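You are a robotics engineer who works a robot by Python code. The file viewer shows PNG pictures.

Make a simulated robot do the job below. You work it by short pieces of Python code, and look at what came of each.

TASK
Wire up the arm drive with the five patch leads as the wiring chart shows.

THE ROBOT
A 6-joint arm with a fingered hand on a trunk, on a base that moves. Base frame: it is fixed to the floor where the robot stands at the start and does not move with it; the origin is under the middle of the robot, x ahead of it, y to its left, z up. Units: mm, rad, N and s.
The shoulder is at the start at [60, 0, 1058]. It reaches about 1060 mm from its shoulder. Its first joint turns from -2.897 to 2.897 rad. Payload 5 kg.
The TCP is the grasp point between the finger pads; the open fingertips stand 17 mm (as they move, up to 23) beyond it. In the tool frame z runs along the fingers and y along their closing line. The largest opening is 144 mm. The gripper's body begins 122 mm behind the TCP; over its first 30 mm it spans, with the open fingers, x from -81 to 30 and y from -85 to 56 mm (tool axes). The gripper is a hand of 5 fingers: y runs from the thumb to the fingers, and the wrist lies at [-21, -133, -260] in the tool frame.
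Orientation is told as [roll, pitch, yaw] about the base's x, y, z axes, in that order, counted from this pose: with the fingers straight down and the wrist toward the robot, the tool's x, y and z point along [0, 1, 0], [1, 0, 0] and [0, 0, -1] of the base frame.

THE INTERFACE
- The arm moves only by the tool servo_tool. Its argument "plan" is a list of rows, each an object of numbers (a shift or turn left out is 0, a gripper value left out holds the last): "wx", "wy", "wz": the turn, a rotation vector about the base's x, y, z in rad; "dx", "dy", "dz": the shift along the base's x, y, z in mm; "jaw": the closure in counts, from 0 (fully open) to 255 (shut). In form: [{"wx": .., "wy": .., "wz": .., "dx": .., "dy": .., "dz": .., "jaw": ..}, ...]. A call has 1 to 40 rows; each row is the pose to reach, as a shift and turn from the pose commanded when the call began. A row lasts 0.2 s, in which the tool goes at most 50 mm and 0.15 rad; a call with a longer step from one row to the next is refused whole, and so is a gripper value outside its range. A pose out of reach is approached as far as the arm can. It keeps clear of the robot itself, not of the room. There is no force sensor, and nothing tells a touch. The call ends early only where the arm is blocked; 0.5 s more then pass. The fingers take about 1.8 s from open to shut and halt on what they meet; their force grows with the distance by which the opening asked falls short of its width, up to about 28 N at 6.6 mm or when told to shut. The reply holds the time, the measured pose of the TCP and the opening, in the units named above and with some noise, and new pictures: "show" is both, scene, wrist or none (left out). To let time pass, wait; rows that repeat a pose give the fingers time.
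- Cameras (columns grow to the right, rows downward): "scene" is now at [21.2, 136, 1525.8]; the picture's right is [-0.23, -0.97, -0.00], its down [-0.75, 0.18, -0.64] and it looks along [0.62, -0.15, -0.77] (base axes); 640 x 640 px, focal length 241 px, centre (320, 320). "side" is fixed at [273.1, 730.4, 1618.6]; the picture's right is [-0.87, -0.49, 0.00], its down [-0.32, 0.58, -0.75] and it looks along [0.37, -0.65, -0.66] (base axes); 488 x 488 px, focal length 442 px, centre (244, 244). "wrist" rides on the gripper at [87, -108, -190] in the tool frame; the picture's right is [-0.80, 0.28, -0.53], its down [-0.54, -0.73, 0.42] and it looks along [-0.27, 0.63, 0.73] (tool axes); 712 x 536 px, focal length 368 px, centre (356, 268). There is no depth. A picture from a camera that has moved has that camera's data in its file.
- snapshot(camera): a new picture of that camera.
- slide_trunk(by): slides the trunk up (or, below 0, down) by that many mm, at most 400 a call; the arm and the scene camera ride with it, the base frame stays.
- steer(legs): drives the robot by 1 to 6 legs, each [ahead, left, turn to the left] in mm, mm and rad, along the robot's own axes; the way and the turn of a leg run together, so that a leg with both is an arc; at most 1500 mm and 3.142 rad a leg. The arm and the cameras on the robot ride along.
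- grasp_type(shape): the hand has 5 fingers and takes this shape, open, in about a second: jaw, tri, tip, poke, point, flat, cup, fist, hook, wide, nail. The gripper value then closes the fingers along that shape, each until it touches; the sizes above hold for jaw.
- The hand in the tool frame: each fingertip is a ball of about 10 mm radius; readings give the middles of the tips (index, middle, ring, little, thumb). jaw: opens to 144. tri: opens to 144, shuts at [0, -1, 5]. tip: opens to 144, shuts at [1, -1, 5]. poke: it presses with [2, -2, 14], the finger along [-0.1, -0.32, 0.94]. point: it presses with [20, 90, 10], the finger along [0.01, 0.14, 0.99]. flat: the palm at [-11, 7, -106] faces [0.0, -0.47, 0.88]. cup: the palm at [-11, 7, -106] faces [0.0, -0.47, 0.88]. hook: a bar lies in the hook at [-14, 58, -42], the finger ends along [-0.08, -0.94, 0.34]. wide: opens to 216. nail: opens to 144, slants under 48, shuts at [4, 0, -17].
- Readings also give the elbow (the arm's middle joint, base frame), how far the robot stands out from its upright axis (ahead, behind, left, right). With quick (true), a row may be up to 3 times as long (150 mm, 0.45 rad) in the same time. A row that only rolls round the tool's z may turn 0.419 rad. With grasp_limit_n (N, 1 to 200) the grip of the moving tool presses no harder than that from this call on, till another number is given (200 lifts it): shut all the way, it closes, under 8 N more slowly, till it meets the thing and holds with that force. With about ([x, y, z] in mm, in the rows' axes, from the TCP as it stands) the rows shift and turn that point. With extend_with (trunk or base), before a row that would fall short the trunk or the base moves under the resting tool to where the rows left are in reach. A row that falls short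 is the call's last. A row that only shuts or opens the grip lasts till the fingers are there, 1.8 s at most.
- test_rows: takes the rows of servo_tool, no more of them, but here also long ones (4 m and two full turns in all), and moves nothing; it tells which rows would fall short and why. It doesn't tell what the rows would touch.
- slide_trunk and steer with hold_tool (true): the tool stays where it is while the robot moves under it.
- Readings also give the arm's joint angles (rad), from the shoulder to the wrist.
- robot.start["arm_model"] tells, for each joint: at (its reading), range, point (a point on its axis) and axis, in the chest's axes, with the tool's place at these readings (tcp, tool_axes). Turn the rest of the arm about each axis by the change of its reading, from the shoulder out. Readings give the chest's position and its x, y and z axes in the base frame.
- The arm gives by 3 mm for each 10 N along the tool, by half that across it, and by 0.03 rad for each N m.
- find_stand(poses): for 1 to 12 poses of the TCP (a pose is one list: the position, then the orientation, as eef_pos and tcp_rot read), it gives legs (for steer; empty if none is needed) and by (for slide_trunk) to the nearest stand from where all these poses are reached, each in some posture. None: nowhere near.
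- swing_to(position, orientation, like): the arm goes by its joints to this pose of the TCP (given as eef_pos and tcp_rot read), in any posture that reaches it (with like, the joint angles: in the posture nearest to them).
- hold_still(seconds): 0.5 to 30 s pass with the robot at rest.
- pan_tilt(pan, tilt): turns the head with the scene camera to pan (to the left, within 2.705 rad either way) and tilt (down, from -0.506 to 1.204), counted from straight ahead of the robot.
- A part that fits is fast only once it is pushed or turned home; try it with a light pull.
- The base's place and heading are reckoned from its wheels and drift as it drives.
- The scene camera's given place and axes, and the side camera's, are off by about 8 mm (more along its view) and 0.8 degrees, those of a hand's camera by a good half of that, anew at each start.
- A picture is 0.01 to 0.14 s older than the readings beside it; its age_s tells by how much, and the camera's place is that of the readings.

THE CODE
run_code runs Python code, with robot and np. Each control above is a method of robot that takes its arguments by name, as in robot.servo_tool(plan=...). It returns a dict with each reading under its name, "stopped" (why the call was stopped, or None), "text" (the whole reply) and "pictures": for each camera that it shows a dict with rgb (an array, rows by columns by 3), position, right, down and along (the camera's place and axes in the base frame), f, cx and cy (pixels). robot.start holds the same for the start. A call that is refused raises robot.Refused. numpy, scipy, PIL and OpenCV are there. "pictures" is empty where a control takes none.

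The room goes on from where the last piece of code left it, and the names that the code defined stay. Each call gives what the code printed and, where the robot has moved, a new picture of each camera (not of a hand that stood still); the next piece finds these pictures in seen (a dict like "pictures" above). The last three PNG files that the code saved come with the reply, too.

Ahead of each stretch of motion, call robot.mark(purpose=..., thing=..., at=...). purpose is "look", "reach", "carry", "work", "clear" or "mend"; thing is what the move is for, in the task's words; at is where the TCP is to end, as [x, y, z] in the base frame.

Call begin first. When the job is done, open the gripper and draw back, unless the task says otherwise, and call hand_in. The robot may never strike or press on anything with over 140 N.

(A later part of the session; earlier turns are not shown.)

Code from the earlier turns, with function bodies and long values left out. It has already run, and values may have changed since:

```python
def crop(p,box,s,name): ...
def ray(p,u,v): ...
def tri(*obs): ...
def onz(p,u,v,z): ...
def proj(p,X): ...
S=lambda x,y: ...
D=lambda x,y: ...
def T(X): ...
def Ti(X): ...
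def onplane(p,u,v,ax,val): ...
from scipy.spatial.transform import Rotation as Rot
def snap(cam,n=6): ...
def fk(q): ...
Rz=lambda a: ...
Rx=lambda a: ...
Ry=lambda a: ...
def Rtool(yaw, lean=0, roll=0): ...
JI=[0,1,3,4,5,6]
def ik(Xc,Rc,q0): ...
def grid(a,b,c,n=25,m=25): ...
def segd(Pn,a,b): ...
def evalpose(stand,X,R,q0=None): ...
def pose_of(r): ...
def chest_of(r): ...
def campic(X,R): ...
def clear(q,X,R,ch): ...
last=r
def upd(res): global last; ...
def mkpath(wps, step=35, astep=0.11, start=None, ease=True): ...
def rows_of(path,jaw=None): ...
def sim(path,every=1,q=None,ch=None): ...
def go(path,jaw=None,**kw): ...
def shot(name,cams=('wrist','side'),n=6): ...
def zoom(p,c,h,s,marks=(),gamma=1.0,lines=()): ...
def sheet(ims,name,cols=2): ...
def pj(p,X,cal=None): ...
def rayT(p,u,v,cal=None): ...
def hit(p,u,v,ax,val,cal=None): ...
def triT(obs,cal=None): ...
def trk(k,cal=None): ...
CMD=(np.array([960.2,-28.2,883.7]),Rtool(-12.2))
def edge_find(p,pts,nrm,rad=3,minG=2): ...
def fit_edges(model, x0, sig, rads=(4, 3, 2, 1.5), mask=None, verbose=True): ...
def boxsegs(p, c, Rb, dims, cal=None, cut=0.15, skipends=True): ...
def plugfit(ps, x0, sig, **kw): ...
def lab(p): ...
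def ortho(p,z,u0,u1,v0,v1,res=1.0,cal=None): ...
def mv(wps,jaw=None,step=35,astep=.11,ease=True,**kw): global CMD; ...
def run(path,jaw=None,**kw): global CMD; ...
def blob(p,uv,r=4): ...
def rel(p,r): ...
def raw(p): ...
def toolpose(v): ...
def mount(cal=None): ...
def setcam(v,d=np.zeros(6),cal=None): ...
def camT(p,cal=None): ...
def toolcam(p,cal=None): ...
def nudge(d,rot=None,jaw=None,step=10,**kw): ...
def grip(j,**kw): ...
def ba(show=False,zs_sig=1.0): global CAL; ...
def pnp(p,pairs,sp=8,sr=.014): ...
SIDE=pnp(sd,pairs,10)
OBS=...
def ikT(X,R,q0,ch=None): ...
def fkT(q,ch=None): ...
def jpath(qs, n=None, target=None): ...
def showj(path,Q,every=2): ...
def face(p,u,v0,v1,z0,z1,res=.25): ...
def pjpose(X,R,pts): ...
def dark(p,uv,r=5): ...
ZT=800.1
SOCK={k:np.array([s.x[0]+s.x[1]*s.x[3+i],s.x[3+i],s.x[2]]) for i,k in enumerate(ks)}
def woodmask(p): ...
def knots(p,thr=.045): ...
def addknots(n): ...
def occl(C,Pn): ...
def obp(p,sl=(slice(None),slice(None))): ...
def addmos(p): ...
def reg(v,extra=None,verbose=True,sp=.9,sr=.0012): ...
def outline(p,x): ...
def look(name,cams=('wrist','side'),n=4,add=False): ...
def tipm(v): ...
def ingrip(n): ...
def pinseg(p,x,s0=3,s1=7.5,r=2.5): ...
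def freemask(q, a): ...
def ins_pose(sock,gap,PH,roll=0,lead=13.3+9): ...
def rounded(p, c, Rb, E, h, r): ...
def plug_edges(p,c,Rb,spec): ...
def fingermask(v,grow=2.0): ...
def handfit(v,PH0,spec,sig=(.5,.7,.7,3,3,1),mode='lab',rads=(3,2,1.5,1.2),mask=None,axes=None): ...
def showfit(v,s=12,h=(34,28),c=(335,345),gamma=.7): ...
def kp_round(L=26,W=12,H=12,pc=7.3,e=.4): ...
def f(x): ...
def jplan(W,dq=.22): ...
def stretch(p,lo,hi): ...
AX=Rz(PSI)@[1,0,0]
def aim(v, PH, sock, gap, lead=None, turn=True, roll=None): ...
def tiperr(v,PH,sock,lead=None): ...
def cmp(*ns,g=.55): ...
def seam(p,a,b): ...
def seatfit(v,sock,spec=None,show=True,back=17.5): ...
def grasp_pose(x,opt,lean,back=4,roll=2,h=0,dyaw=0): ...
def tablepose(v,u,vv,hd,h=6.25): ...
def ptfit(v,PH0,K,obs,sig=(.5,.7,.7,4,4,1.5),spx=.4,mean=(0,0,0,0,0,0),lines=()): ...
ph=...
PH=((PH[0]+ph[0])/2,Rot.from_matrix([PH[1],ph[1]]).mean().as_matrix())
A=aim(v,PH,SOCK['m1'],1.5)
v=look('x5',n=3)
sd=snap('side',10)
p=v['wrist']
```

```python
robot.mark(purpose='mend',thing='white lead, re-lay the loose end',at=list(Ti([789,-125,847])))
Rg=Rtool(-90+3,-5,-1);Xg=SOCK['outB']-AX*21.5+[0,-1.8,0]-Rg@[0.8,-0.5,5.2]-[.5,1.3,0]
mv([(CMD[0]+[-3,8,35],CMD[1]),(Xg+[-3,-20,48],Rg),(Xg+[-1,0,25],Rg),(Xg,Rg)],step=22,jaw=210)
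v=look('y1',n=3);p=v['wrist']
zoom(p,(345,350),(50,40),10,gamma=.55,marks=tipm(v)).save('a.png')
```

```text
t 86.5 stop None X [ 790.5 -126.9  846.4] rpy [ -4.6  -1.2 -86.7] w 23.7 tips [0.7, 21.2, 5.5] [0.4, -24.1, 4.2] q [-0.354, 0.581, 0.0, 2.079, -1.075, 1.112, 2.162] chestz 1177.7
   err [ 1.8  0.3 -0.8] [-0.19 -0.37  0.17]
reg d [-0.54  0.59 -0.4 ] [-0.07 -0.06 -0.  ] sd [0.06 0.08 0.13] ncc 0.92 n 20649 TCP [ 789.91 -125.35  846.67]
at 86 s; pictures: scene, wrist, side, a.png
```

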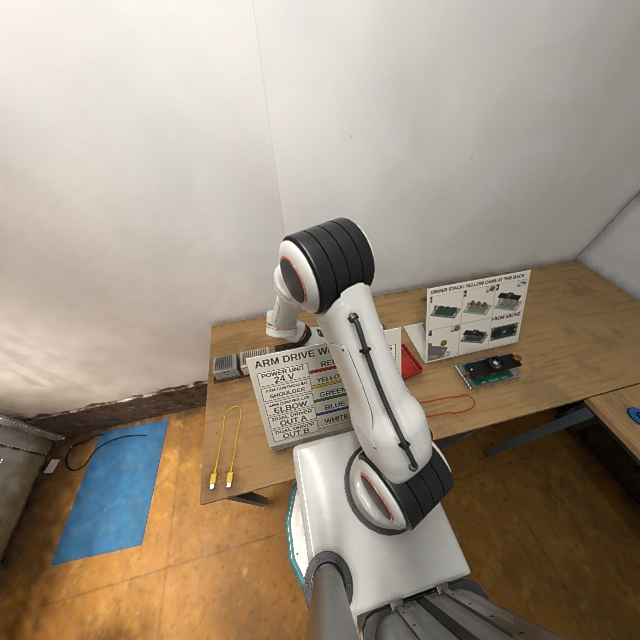

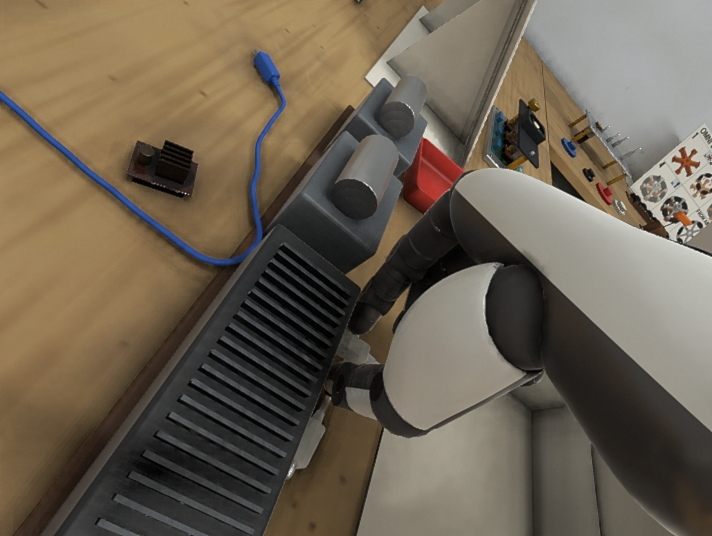

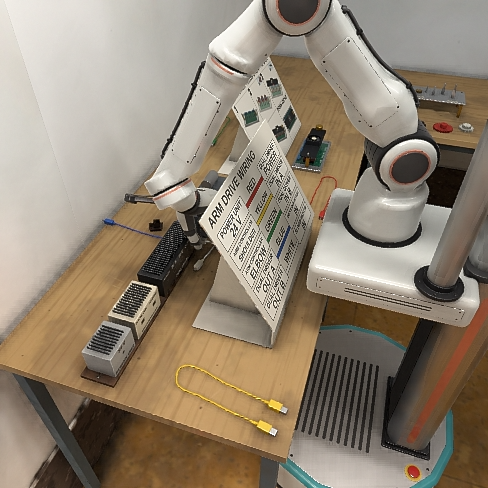

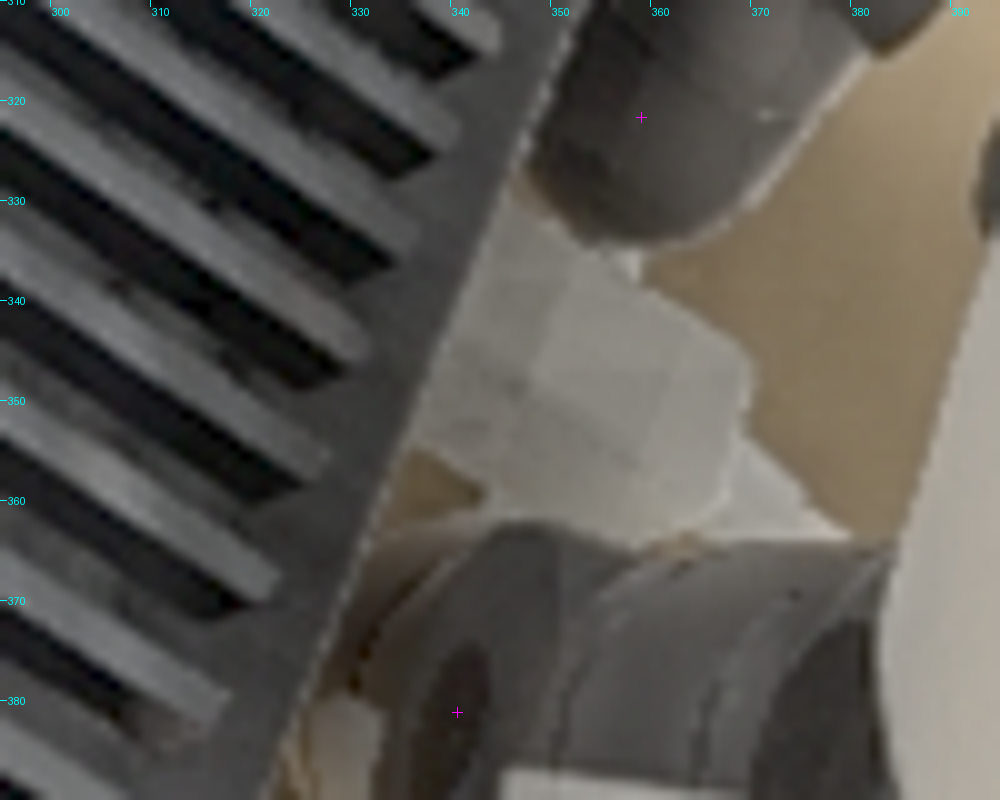

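```python
import inspect
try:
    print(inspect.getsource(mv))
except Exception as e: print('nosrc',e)
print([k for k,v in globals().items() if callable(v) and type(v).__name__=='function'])
from PIL import Image
for c in ['scene','side','wrist']:
    r=robot.snapshot(camera=c)
    Image.fromarray(r['pictures'][c]['rgb']).resize((r['pictures'][c]['rgb'].shape[1]*2,r['pictures'][c]['rgb'].shape[0]*2),Image.LANCZOS).save(f'/tmp/now_{c}.png')
print(r['text'])
```

```text
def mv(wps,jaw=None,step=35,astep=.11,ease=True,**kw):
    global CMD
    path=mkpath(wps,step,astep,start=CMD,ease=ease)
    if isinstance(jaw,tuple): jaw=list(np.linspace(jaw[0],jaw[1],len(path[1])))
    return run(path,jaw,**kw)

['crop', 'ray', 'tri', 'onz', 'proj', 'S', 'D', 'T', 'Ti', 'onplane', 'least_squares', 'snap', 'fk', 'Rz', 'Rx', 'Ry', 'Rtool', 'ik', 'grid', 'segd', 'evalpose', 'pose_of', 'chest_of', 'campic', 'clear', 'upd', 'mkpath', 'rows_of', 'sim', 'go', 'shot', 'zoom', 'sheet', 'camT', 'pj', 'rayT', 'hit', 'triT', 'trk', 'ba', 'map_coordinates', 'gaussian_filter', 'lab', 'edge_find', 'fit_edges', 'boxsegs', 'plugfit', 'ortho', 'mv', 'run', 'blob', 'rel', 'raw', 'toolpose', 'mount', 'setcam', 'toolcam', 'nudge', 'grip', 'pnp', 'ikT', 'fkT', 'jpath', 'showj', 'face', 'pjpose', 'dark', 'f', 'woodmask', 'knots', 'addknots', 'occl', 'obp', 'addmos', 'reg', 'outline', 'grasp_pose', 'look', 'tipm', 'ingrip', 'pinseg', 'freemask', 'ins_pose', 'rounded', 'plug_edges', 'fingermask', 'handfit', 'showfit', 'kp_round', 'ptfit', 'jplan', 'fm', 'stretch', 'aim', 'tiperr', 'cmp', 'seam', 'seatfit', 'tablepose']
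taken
at 86 s; pictures: now_scene.png, now_side.png, now_wrist.png
```

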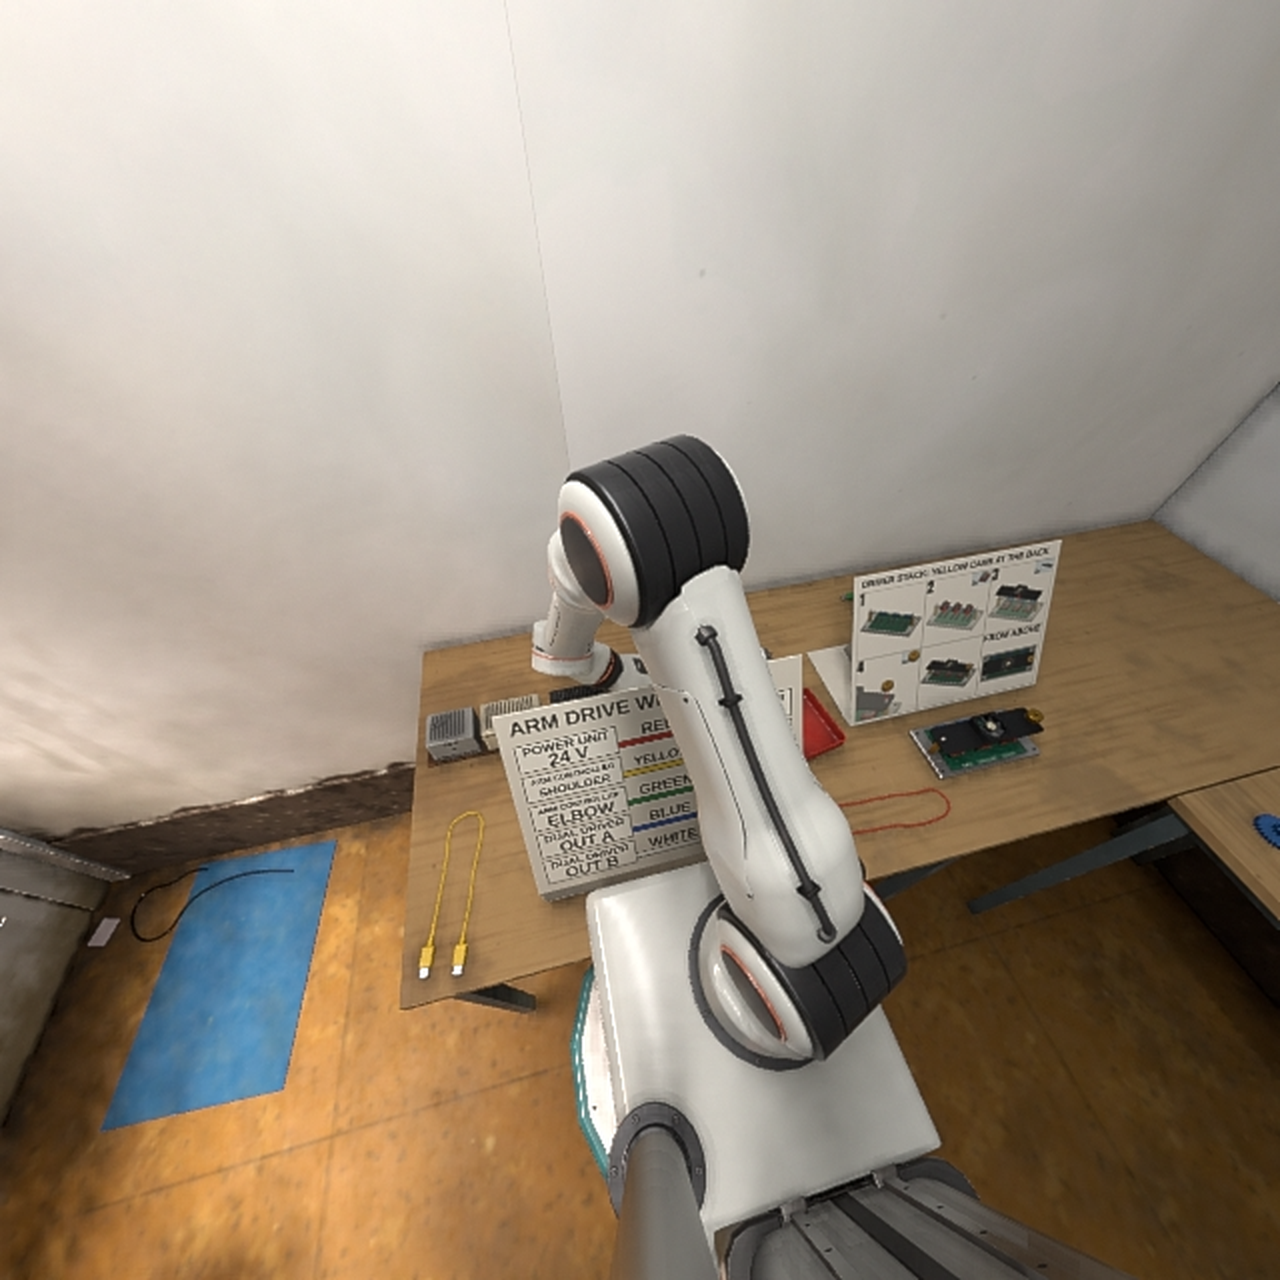

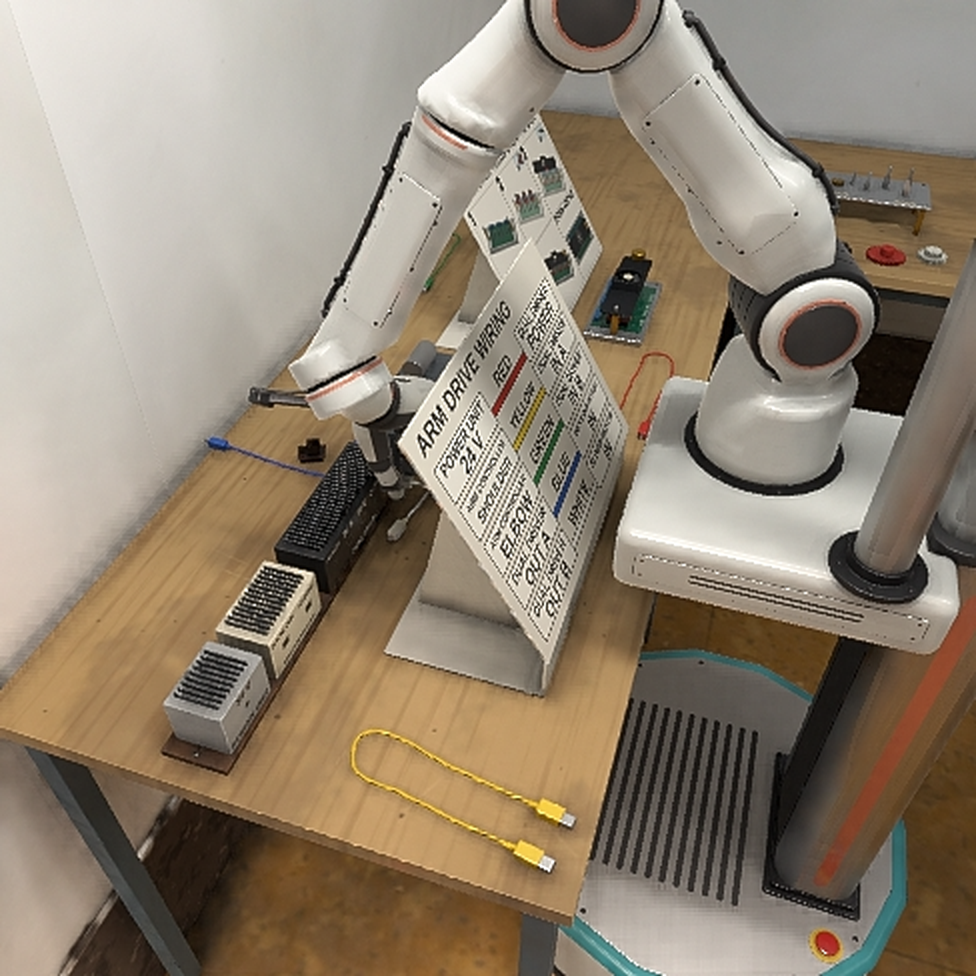

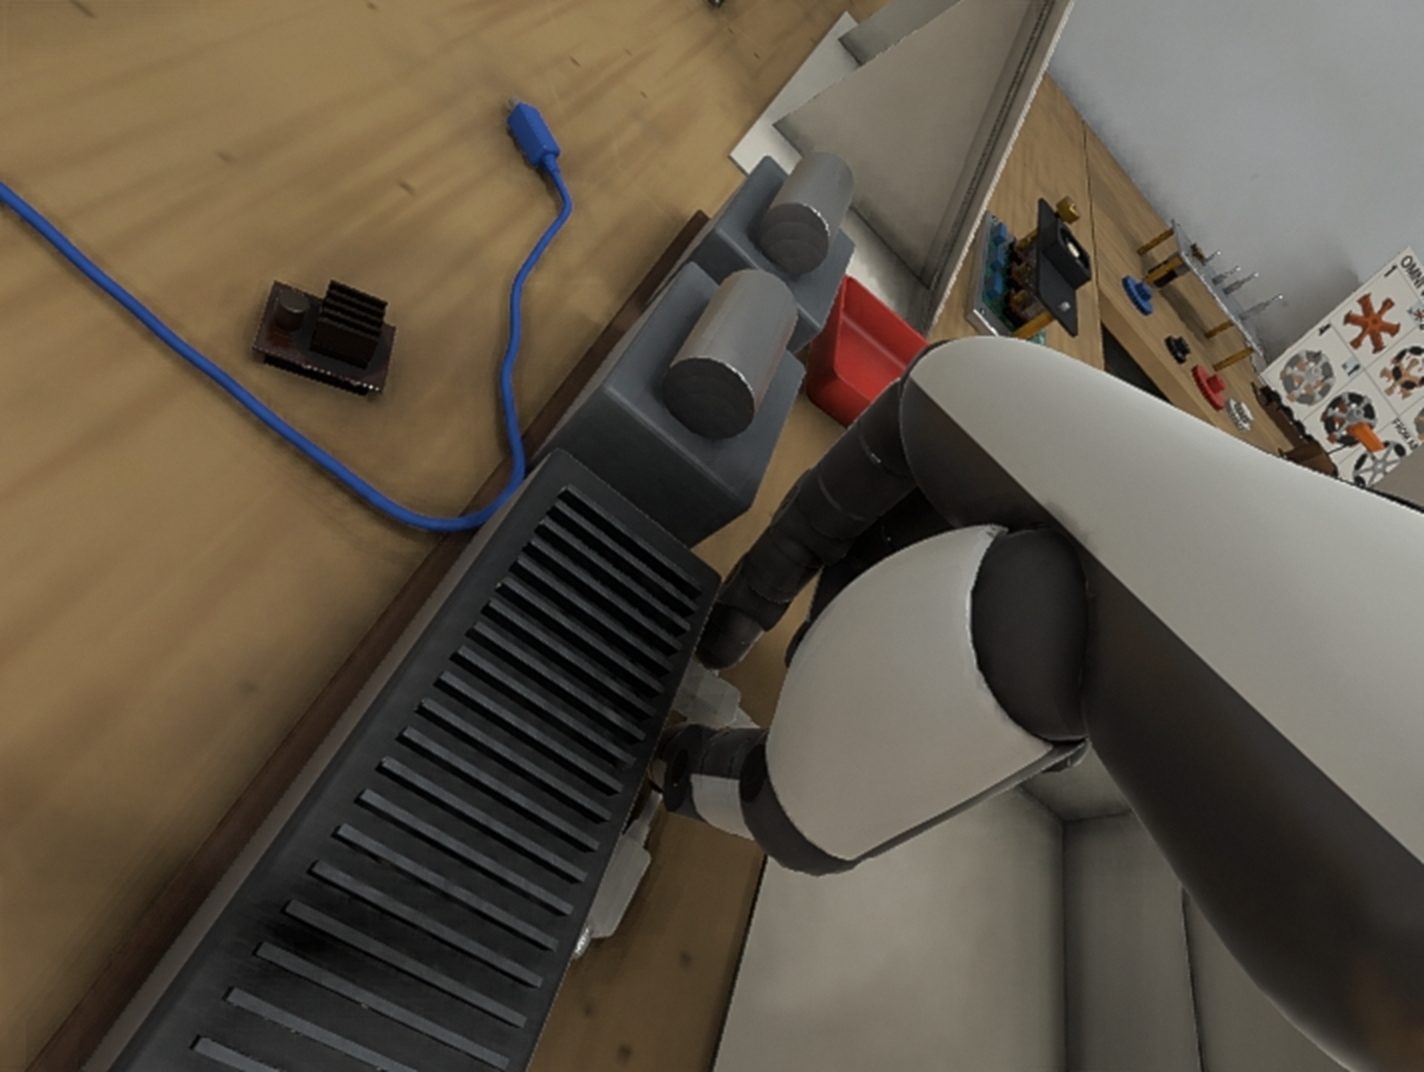

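```python
robot.mark(purpose='mend',thing='white lead',at=list(map(float,Ti([775,-125,847]))))
grip(255,grasp_limit_n=200)
v=look('z0',('wrist',),n=5)
print('cmd',CMD[0],'act-cmd',v['tp'][0]-CMD[0])
ims=[seatfit(v,SOCK['outB'])]
for k in (1,2):
    nudge(-AX*2.0)
    v=look('z%d'%k,('wrist',),n=5)
    print('cmd',CMD[0],'act-cmd',v['tp'][0]-CMD[0])
    ims.append(seatfit(v,SOCK['outB'],back=18.5))
sheet(ims,'a.png')
```

```text
t 88.0 stop None X [ 790.4 -126.8  846.4] rpy [ -4.6  -1.  -86.7] w 8.7 tips [1.0, 12.8, 4.7] [0.1, -13.4, 3.1] q [-0.354, 0.581, 0.0, 2.08, -1.075, 1.112, 2.162] chestz 1177.7
   err [ 1.7  0.4 -0.8] [-0.02 -0.36  0.17]
reg d [-0.34  1.14 -0.32] [-0.1  -0.12  0.03] sd [0.06 0.11 0.18] ncc 0.91 n 20600 TCP [ 789.87 -124.84  846.71]
cmd [ 788.72 -127.17  847.25] act-cmd [ 1.15  2.33 -0.54]
fit [-0.95  1.1  -0.01] n 5 med px 0.11
body centre behind the face 18.45195285113853
t 88.7 stop None X [ 790.  -126.8  846. ] rpy [ -4.5  -1.  -86.6] w 8.8 tips [1.0, 12.8, 4.7] [0.1, -13.4, 3.1] q [-0.354, 0.579, 0.0, 2.084, -1.077, 1.108, 2.168] chestz 1177.7
   err [ 3.3  0.4 -1.2] [-0.01 -0.48  0.29]
reg d [-0.38  1.16  0.34] [-0.07 -0.08  0.  ] sd [0.06 0.08 0.12] ncc 0.92 n 20932 TCP [ 789.54 -124.74  846.76]
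cmd [ 786.72 -127.18  847.25] act-cmd [ 2.82  2.44 -0.49]
fit [-0.34 -2.21  0.02] n 8 med px 0.18
body centre behind the face 18.840968789794715
t 89.3 stop None X [ 785.9 -126.   847.4] rpy [ -4.5  -1.1 -86.7] w 8.8 tips [1.0, 12.8, 4.7] [0.1, -13.4, 3.1] q [-0.358, 0.574, 0.0, 2.094, -1.075, 1.107, 2.173] chestz 1177.7
   err [1.2 1.2 0.2] [-0.12 -0.48  0.18]
reg d [-0.29  1.29 -0.78] [-0.05 -0.07  0.04] sd [0.06 0.09 0.13] ncc 0.92 n 19926 TCP [ 785.28 -124.97  846.75]
cmd [ 784.72 -127.2   847.25] act-cmd [ 0.56  2.23 -0.5 ]
fit [ 1.92 -1.7   0.01] n 9 med px 0.07
body centre behind the face 16.578298016504736
at 89 s; pictures: scene, wrist, side, a.png
```

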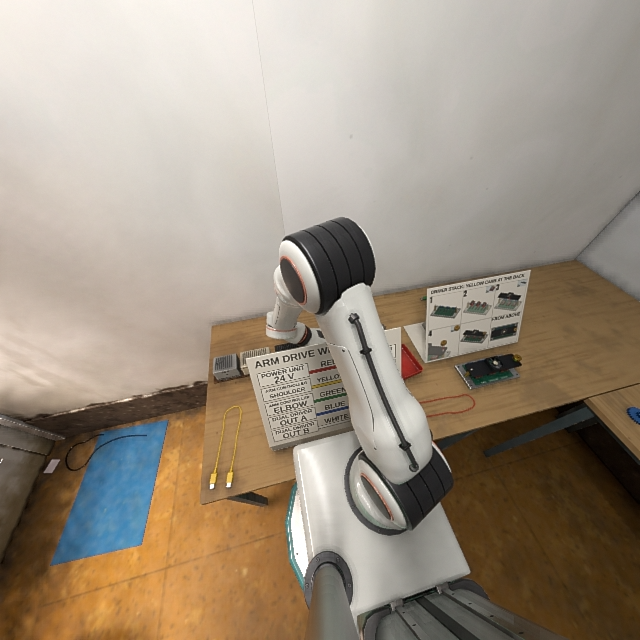

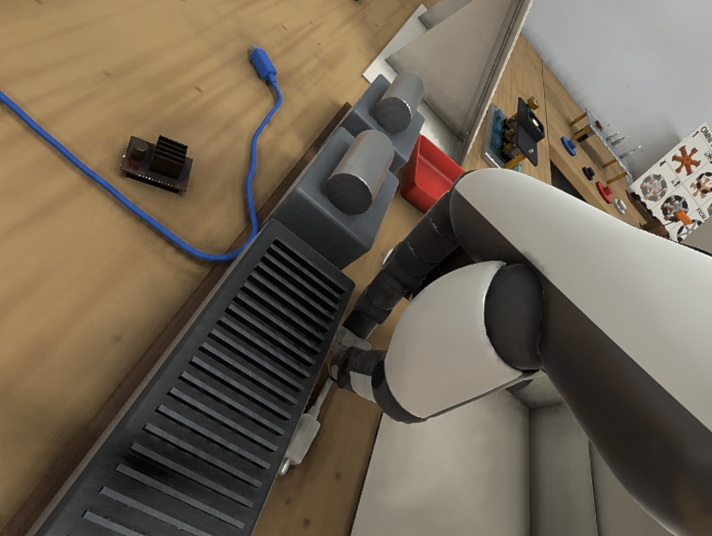

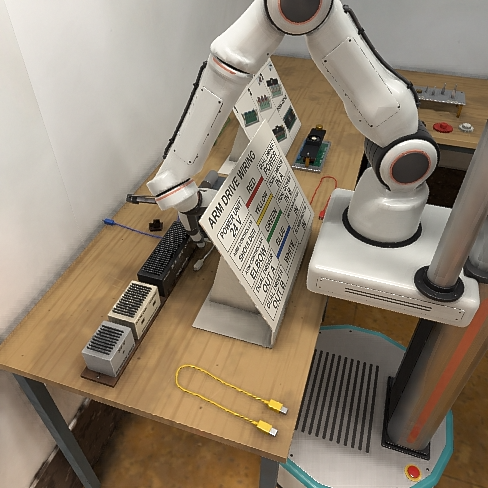

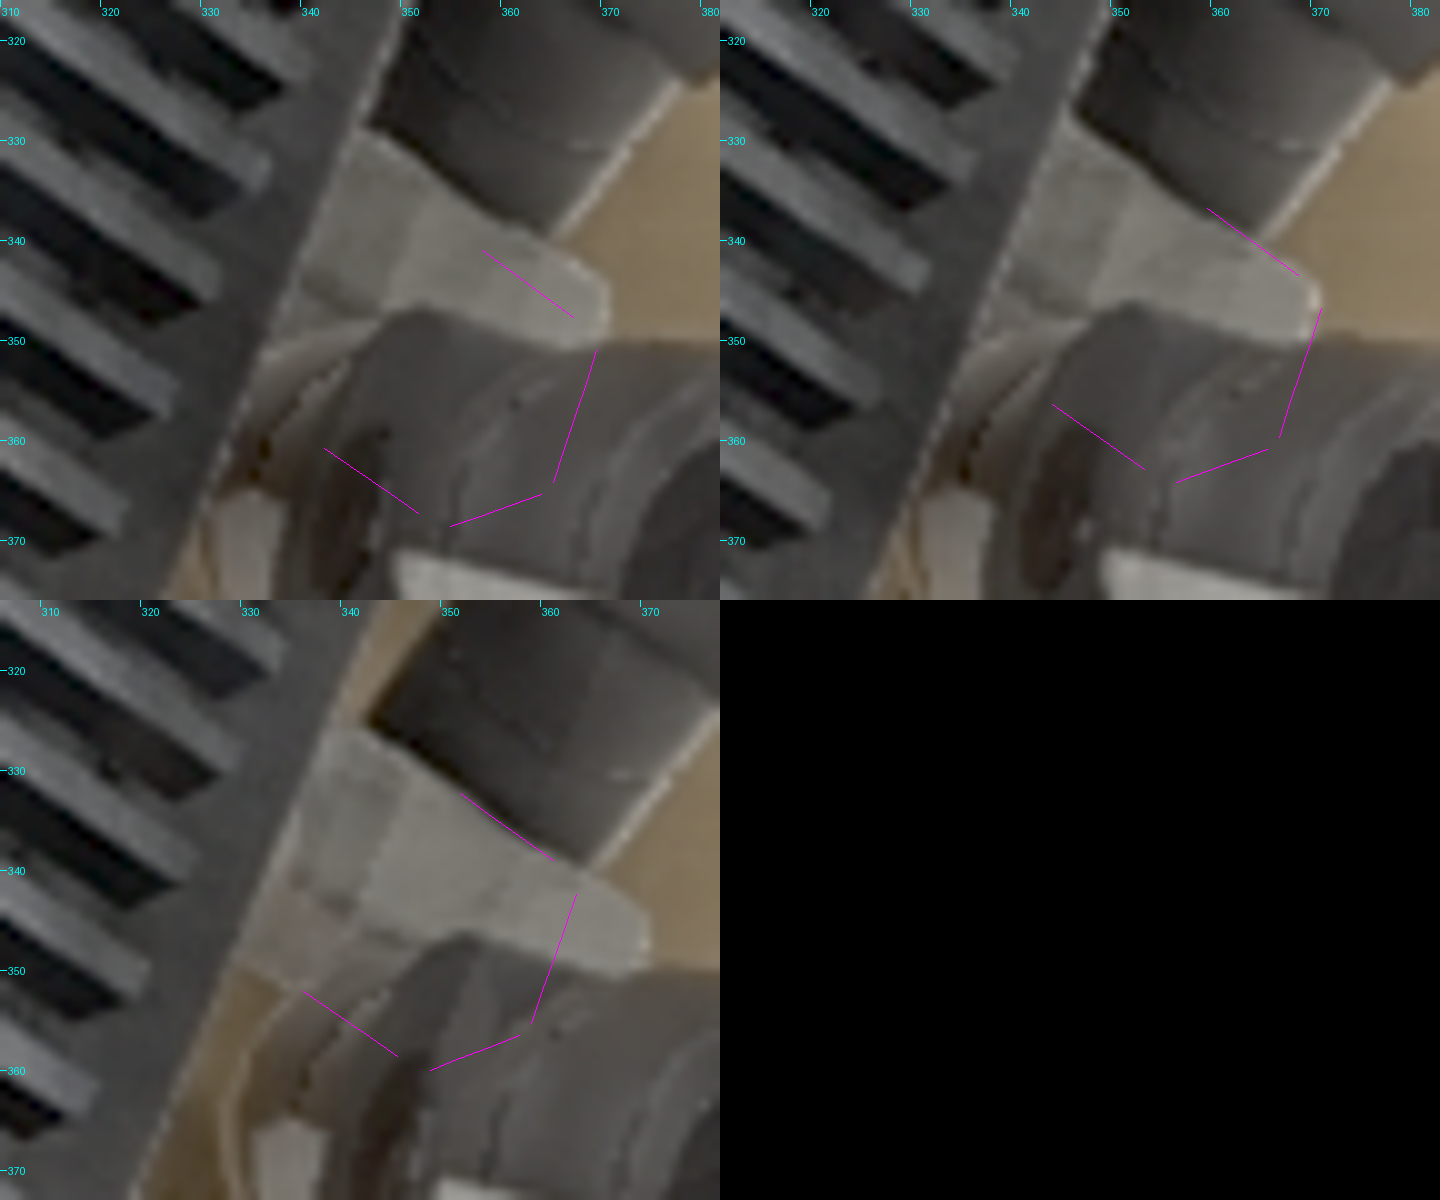

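```python
R1=CMD[1]
wps=[([774,-127.2,847.5],R1),([776,-131,890],R1),([812,-160,1020],Rtool(-87,-3,0)),([830,-185,1200],Rtool(-85,0,0)),([845,-200,1390],Rtool(-82,0,0))]
path=mkpath(wps,step=38,start=CMD)
print(len(path[1]));q=sim(path,2)
print(OBS.keys())
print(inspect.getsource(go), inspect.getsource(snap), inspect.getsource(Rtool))
```

```text
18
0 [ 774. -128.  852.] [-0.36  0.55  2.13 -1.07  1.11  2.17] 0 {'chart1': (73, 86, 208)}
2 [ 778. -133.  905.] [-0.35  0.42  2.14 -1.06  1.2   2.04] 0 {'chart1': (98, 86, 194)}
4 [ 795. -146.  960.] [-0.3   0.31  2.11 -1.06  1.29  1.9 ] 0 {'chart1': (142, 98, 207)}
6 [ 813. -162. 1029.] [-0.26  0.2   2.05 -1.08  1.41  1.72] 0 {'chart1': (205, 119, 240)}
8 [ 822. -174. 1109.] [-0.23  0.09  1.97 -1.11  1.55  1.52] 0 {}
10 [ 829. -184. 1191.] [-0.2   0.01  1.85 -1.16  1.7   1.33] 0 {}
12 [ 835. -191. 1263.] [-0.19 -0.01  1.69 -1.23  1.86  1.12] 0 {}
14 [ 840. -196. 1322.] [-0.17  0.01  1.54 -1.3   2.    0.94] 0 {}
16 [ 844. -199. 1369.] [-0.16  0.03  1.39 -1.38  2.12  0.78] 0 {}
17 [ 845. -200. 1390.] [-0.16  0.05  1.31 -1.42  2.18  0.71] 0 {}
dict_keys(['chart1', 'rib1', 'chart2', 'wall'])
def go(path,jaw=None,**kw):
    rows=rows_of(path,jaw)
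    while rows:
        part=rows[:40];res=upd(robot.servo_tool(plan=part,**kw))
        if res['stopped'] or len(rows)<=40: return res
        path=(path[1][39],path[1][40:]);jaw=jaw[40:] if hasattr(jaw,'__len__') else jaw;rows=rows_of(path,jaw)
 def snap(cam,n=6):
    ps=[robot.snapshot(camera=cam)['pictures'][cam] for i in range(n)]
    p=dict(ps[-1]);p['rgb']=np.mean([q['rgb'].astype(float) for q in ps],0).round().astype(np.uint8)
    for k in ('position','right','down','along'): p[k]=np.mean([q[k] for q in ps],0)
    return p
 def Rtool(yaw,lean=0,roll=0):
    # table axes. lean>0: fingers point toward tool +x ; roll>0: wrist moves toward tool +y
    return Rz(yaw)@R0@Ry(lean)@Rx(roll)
at 89 s; pictures: none, as the robot has not moved
```

```python
robot.mark(purpose='mend',thing='white lead',at=list(map(float,Ti([845,-200,1390]))))
p0=(CMD[0]-AX*8,CMD[1])
path=mkpath(wps,step=38,start=p0);path=(CMD,[p0]+path[1])
run(path)
robot.hold_still(seconds=1.0)
v=shot('z3',('wrist','side','scene'),n=3);v['side']['CM']=SIDE
sheet([zoom(v['side'],(180,150),(130,150),4),zoom(v['wrist'],(356,268),(356,268),1.5)],'a.png')
```

```text
t 93.4 stop None X [ 847.  -197.1 1389.4] rpy [  0.1   0.  -82.2] w 8.8 tips [1.0, 12.8, 4.7] [0.1, -13.4, 3.1] q [-0.168, 0.061, 0.0, 1.306, -1.426, 2.187, 0.71] chestz 1177.7
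   err [ 2.   2.9 -0.6] [ 0.02 -0.11 -0.22]
at 98 s; pictures: scene, wrist, side
```

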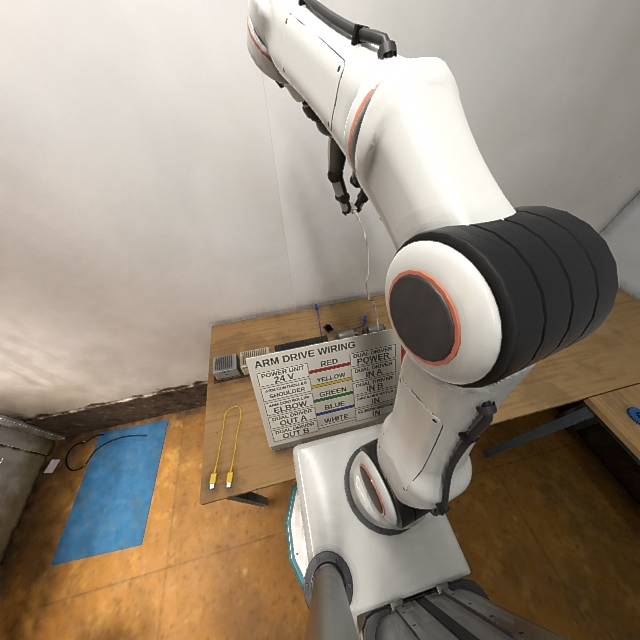

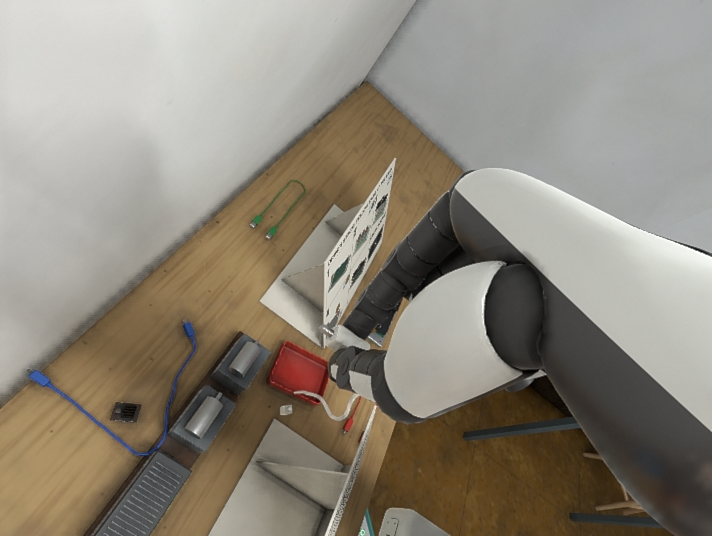

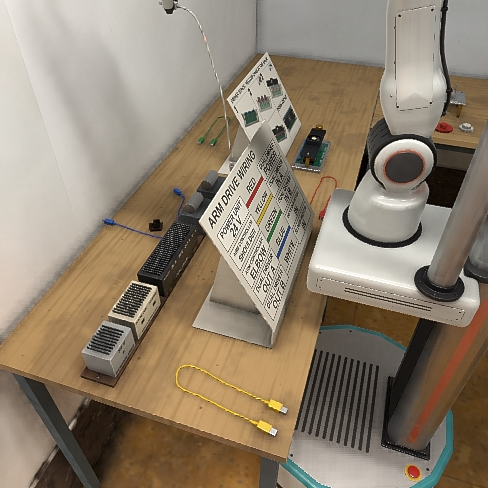

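```python
ims=[]
for k in range(3):
    r=robot.snapshot(camera='wrist');pw=r['pictures']['wrist']
    r2=robot.snapshot(camera='side');ps=r2['pictures']['side']
    print(r.get('time_s'),r2.get('time_s'))
    ims+= [zoom(pw,(320,385),(70,60),4),zoom(ps,(225,150),(70,60),4)]
sheet(ims,'a.png')
print(r.keys())
```

```text
None None
None None
None None
dict_keys(['stopped', 'text', 'taken', 'pictures'])
at 103 s; pictures: a.png
```

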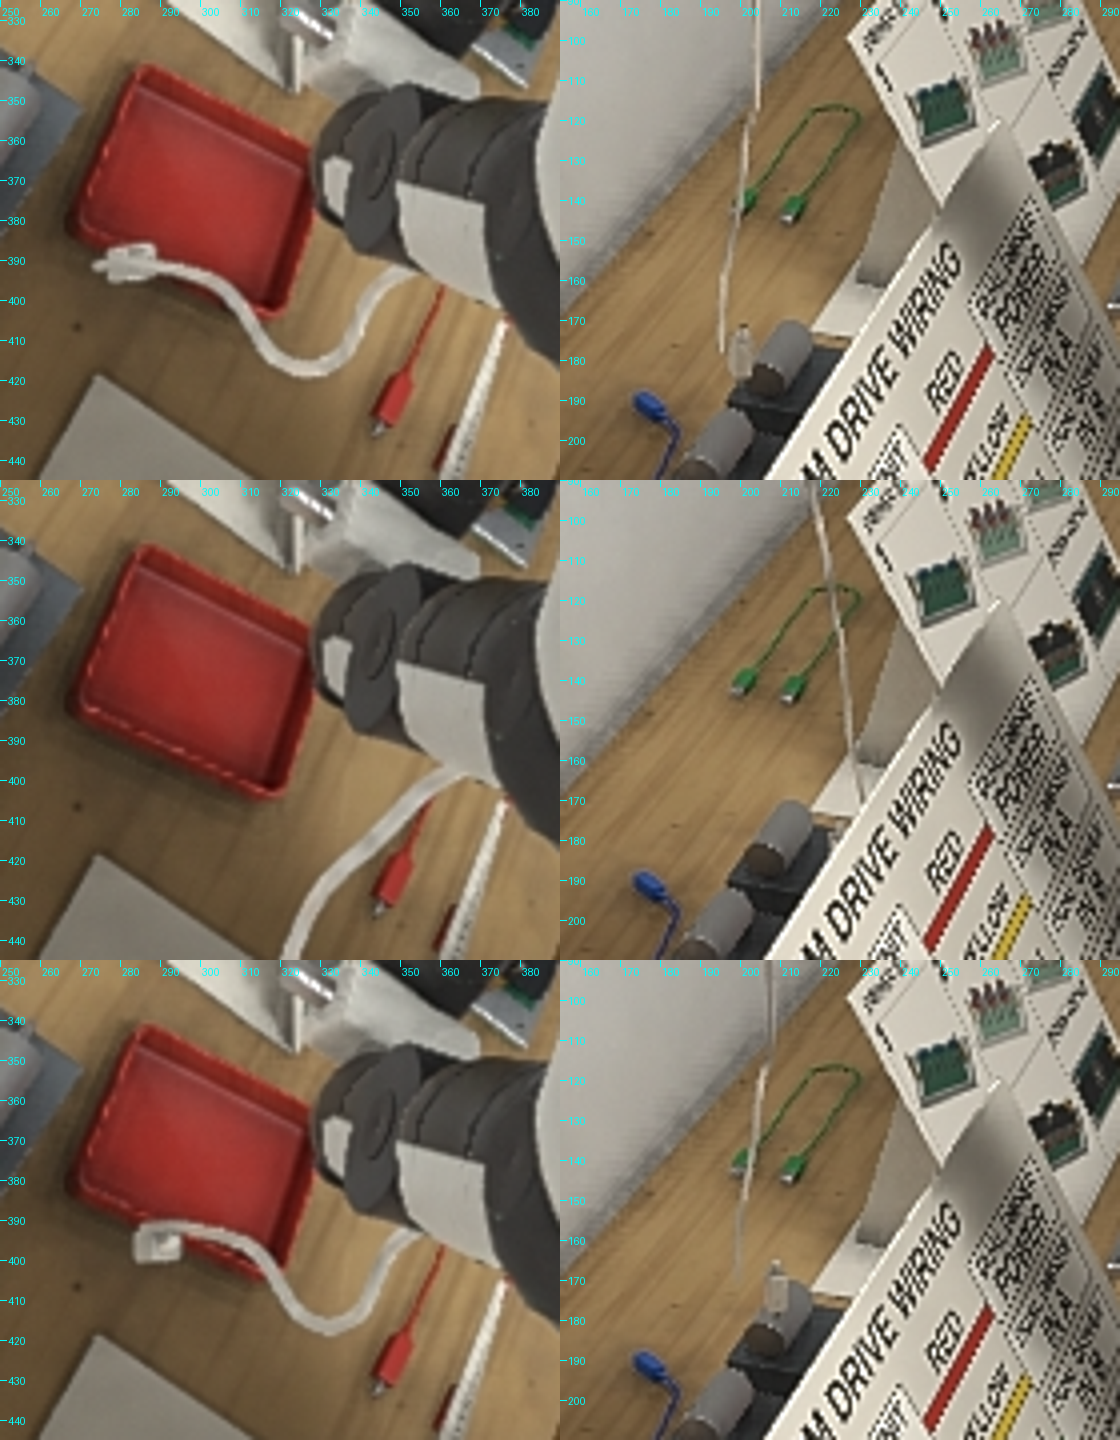

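```python
robot.hold_still(seconds=8)
ims=[];PS=[]
for k in range(4):
    r2=robot.snapshot(camera='side');ps=r2['pictures']['side'];PS.append(ps)
    ims+= [zoom(ps,(210,110),(60,100),3.5)]
sheet(ims,'a.png',cols=4)
ims=[]
for k in range(4):
    pw=robot.snapshot(camera='wrist')['pictures']['wrist'];ims+=[zoom(pw,(320,410),(70,60),4)]
sheet(ims,'b.png')
```

```text
at 119 s; pictures: scene, wrist, side, a.png, b.png
```

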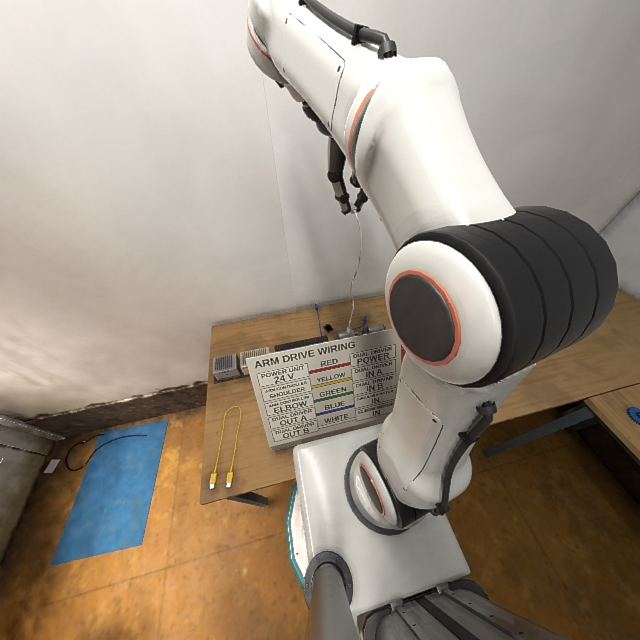

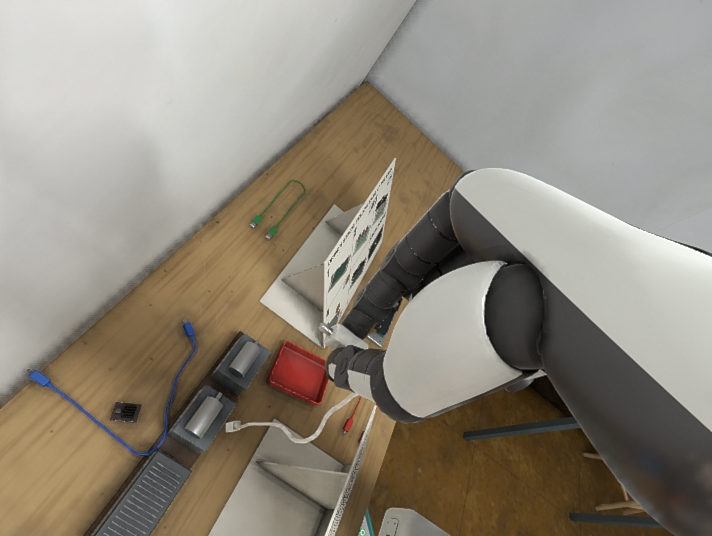

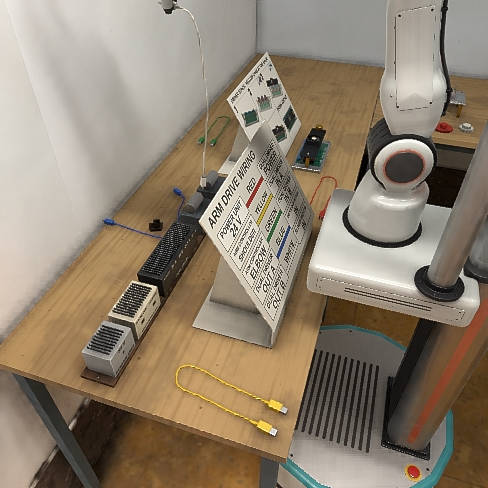

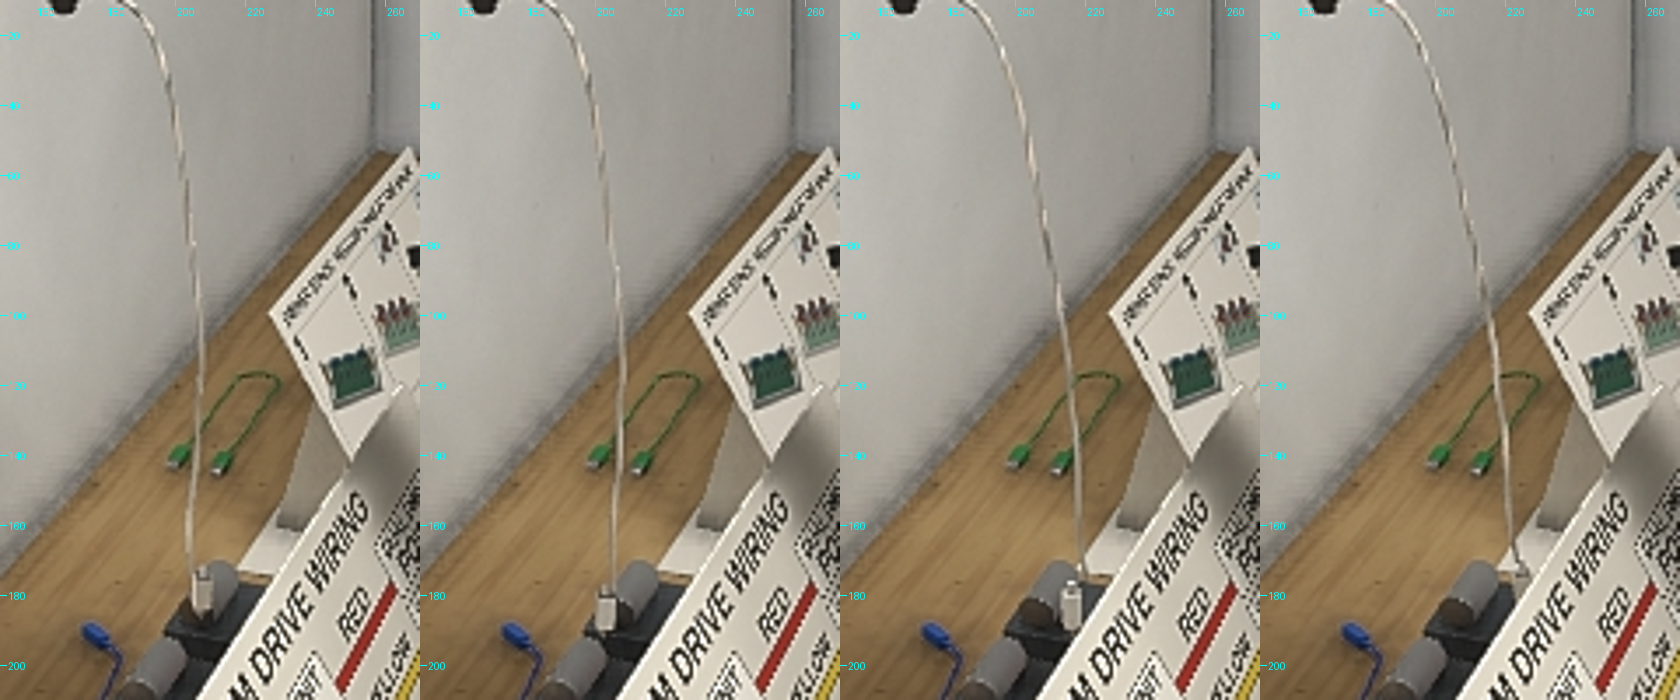

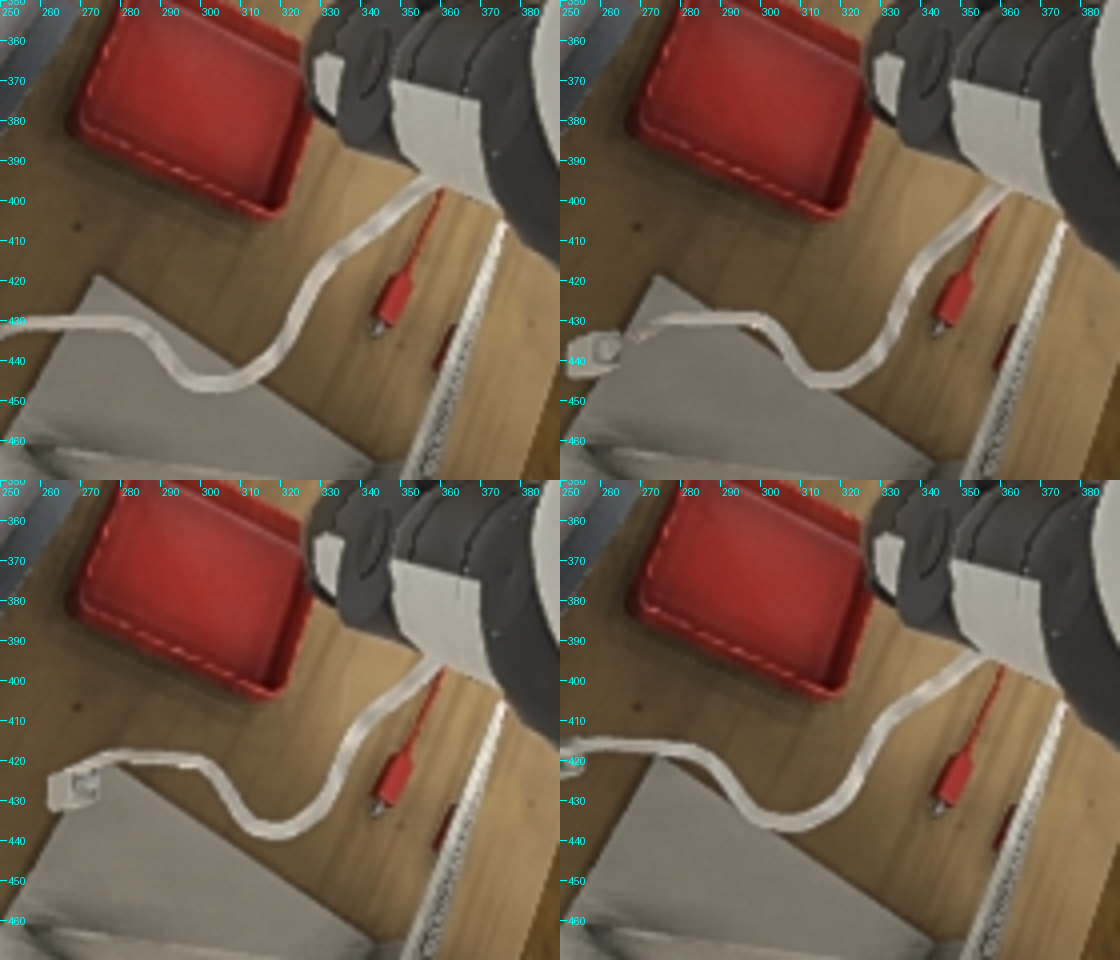

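```python
for ps,px in zip(PS,[(206,186),(203,190),(216,189)]):
    ps['CM']=SIDE;print(hit(ps,*px,1,-205).round())
Ra=Rtool(-45,0,0)
wps=[([930,-80,1385],Rtool(-63,0,0)),([1010,25,1330],Ra),([1014,28,1250],Ra)]
path=mkpath(wps,step=22,start=CMD);print(len(path[1]));q=sim(path,3)
for yaw in (-90,-75,-60,-45,-30):
    for u in (950,980,1000):
        qq,e=ikT([u,-10,800],Rtool(yaw,0,0),[-.1,.9,0,1.5,-1,1.1,2]);print(yaw,u,qq[JI],round(e,1),clear(qq,np.array([u,-10,800.]),Rtool(yaw,0,0),chest_of(last)))
```

```text
[ 806. -205.  961.]
[ 815. -205.  946.]
[ 778. -205.  958.]
20
0 [ 852. -189. 1390.] [-0.18  0.07  1.29 -1.42  2.18  0.7 ] 0 {}
3 [ 877. -153. 1389.] [-0.24  0.13  1.23 -1.4   2.15  0.68] 0 {}
6 [ 911. -106. 1387.] [-0.31  0.22  1.12 -1.37  2.11  0.64] 0 {}
9 [ 955.  -46. 1378.] [-0.37  0.35  0.96 -1.33  2.06  0.58] 0 {}
12 [1001.   14. 1349.] [-0.43  0.5   0.82 -1.26  1.97  0.56] 0 {'wall': (242, 148, 124)}
15 [1012.   26. 1312.] [-0.43  0.48  0.94 -1.16  1.79  0.64] 0 {'wall': (222, 137, 116)}
18 [1014.   28. 1265.] [-0.43  0.46  1.09 -1.11  1.65  0.78] 0 {'wall': (210, 135, 114)}
19 [1014.   28. 1250.] [-0.43  0.46  1.13 -1.1   1.61  0.82] 0 {'wall': (208, 135, 114)}
-90 950 [-0.44  1.01  1.37 -1.02  1.36  2.01] 0.0 {'wall': (184, 184, 76)}
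-90 980 [-0.42  1.08  1.24 -1.03  1.42  1.94] 0.0 {'wall': (154, 154, 46)}
-90 1000 [-0.41  1.13  1.14 -1.05  1.47  1.88] 0.0 {'wall': (134, 134, 26)}
-75 950 [-0.45  0.94  1.53 -1.1   1.16  2.  ] 0.0 {'wall': (218, 191, 107)}
-75 980 [-0.43  0.99  1.41 -1.1   1.2   1.92] 0.0 {'wall': (188, 161, 77)}
-75 1000 [-0.41  1.04  1.32 -1.1   1.23  1.87] 0.0 {'wall': (168, 141, 57)}
-60 950 [-0.44  0.87  1.67 -1.22  0.95  2.  ] 0.0 {'chart1': (123, 192, 317)}
-60 980 [-0.42  0.92  1.56 -1.19  0.98  1.92] 0.0 {'wall': (218, 166, 112)}
-60 1000 [-0.4   0.96  1.48 -1.18  1.    1.87] 0.0 {'wall': (198, 146, 92)}
-45 950 [-0.42  0.81  1.79 -1.38  0.76  2.03] 0.0 {'chart1': (110, 169, 284)}
-45 980 [-0.39  0.86  1.69 -1.34  0.77  1.94] 0.0 {}
-45 1000 [-0.38  0.89  1.62 -1.3   0.78  1.88] 0.0 {}
-30 950 [-0.37  0.77  1.89 -1.62  0.57  2.11] 0.0 {'chart1': (100, 153, 253)}
-30 980 [-0.35  0.81  1.79 -1.54  0.57  2.  ] 0.0 {'chart1': (120, 181, 279)}
-30 1000 [-0.34  0.85  1.72 -1.48  0.57  1.92] 0.0 {}
at 119 s; pictures: none, as the robot has not moved
```

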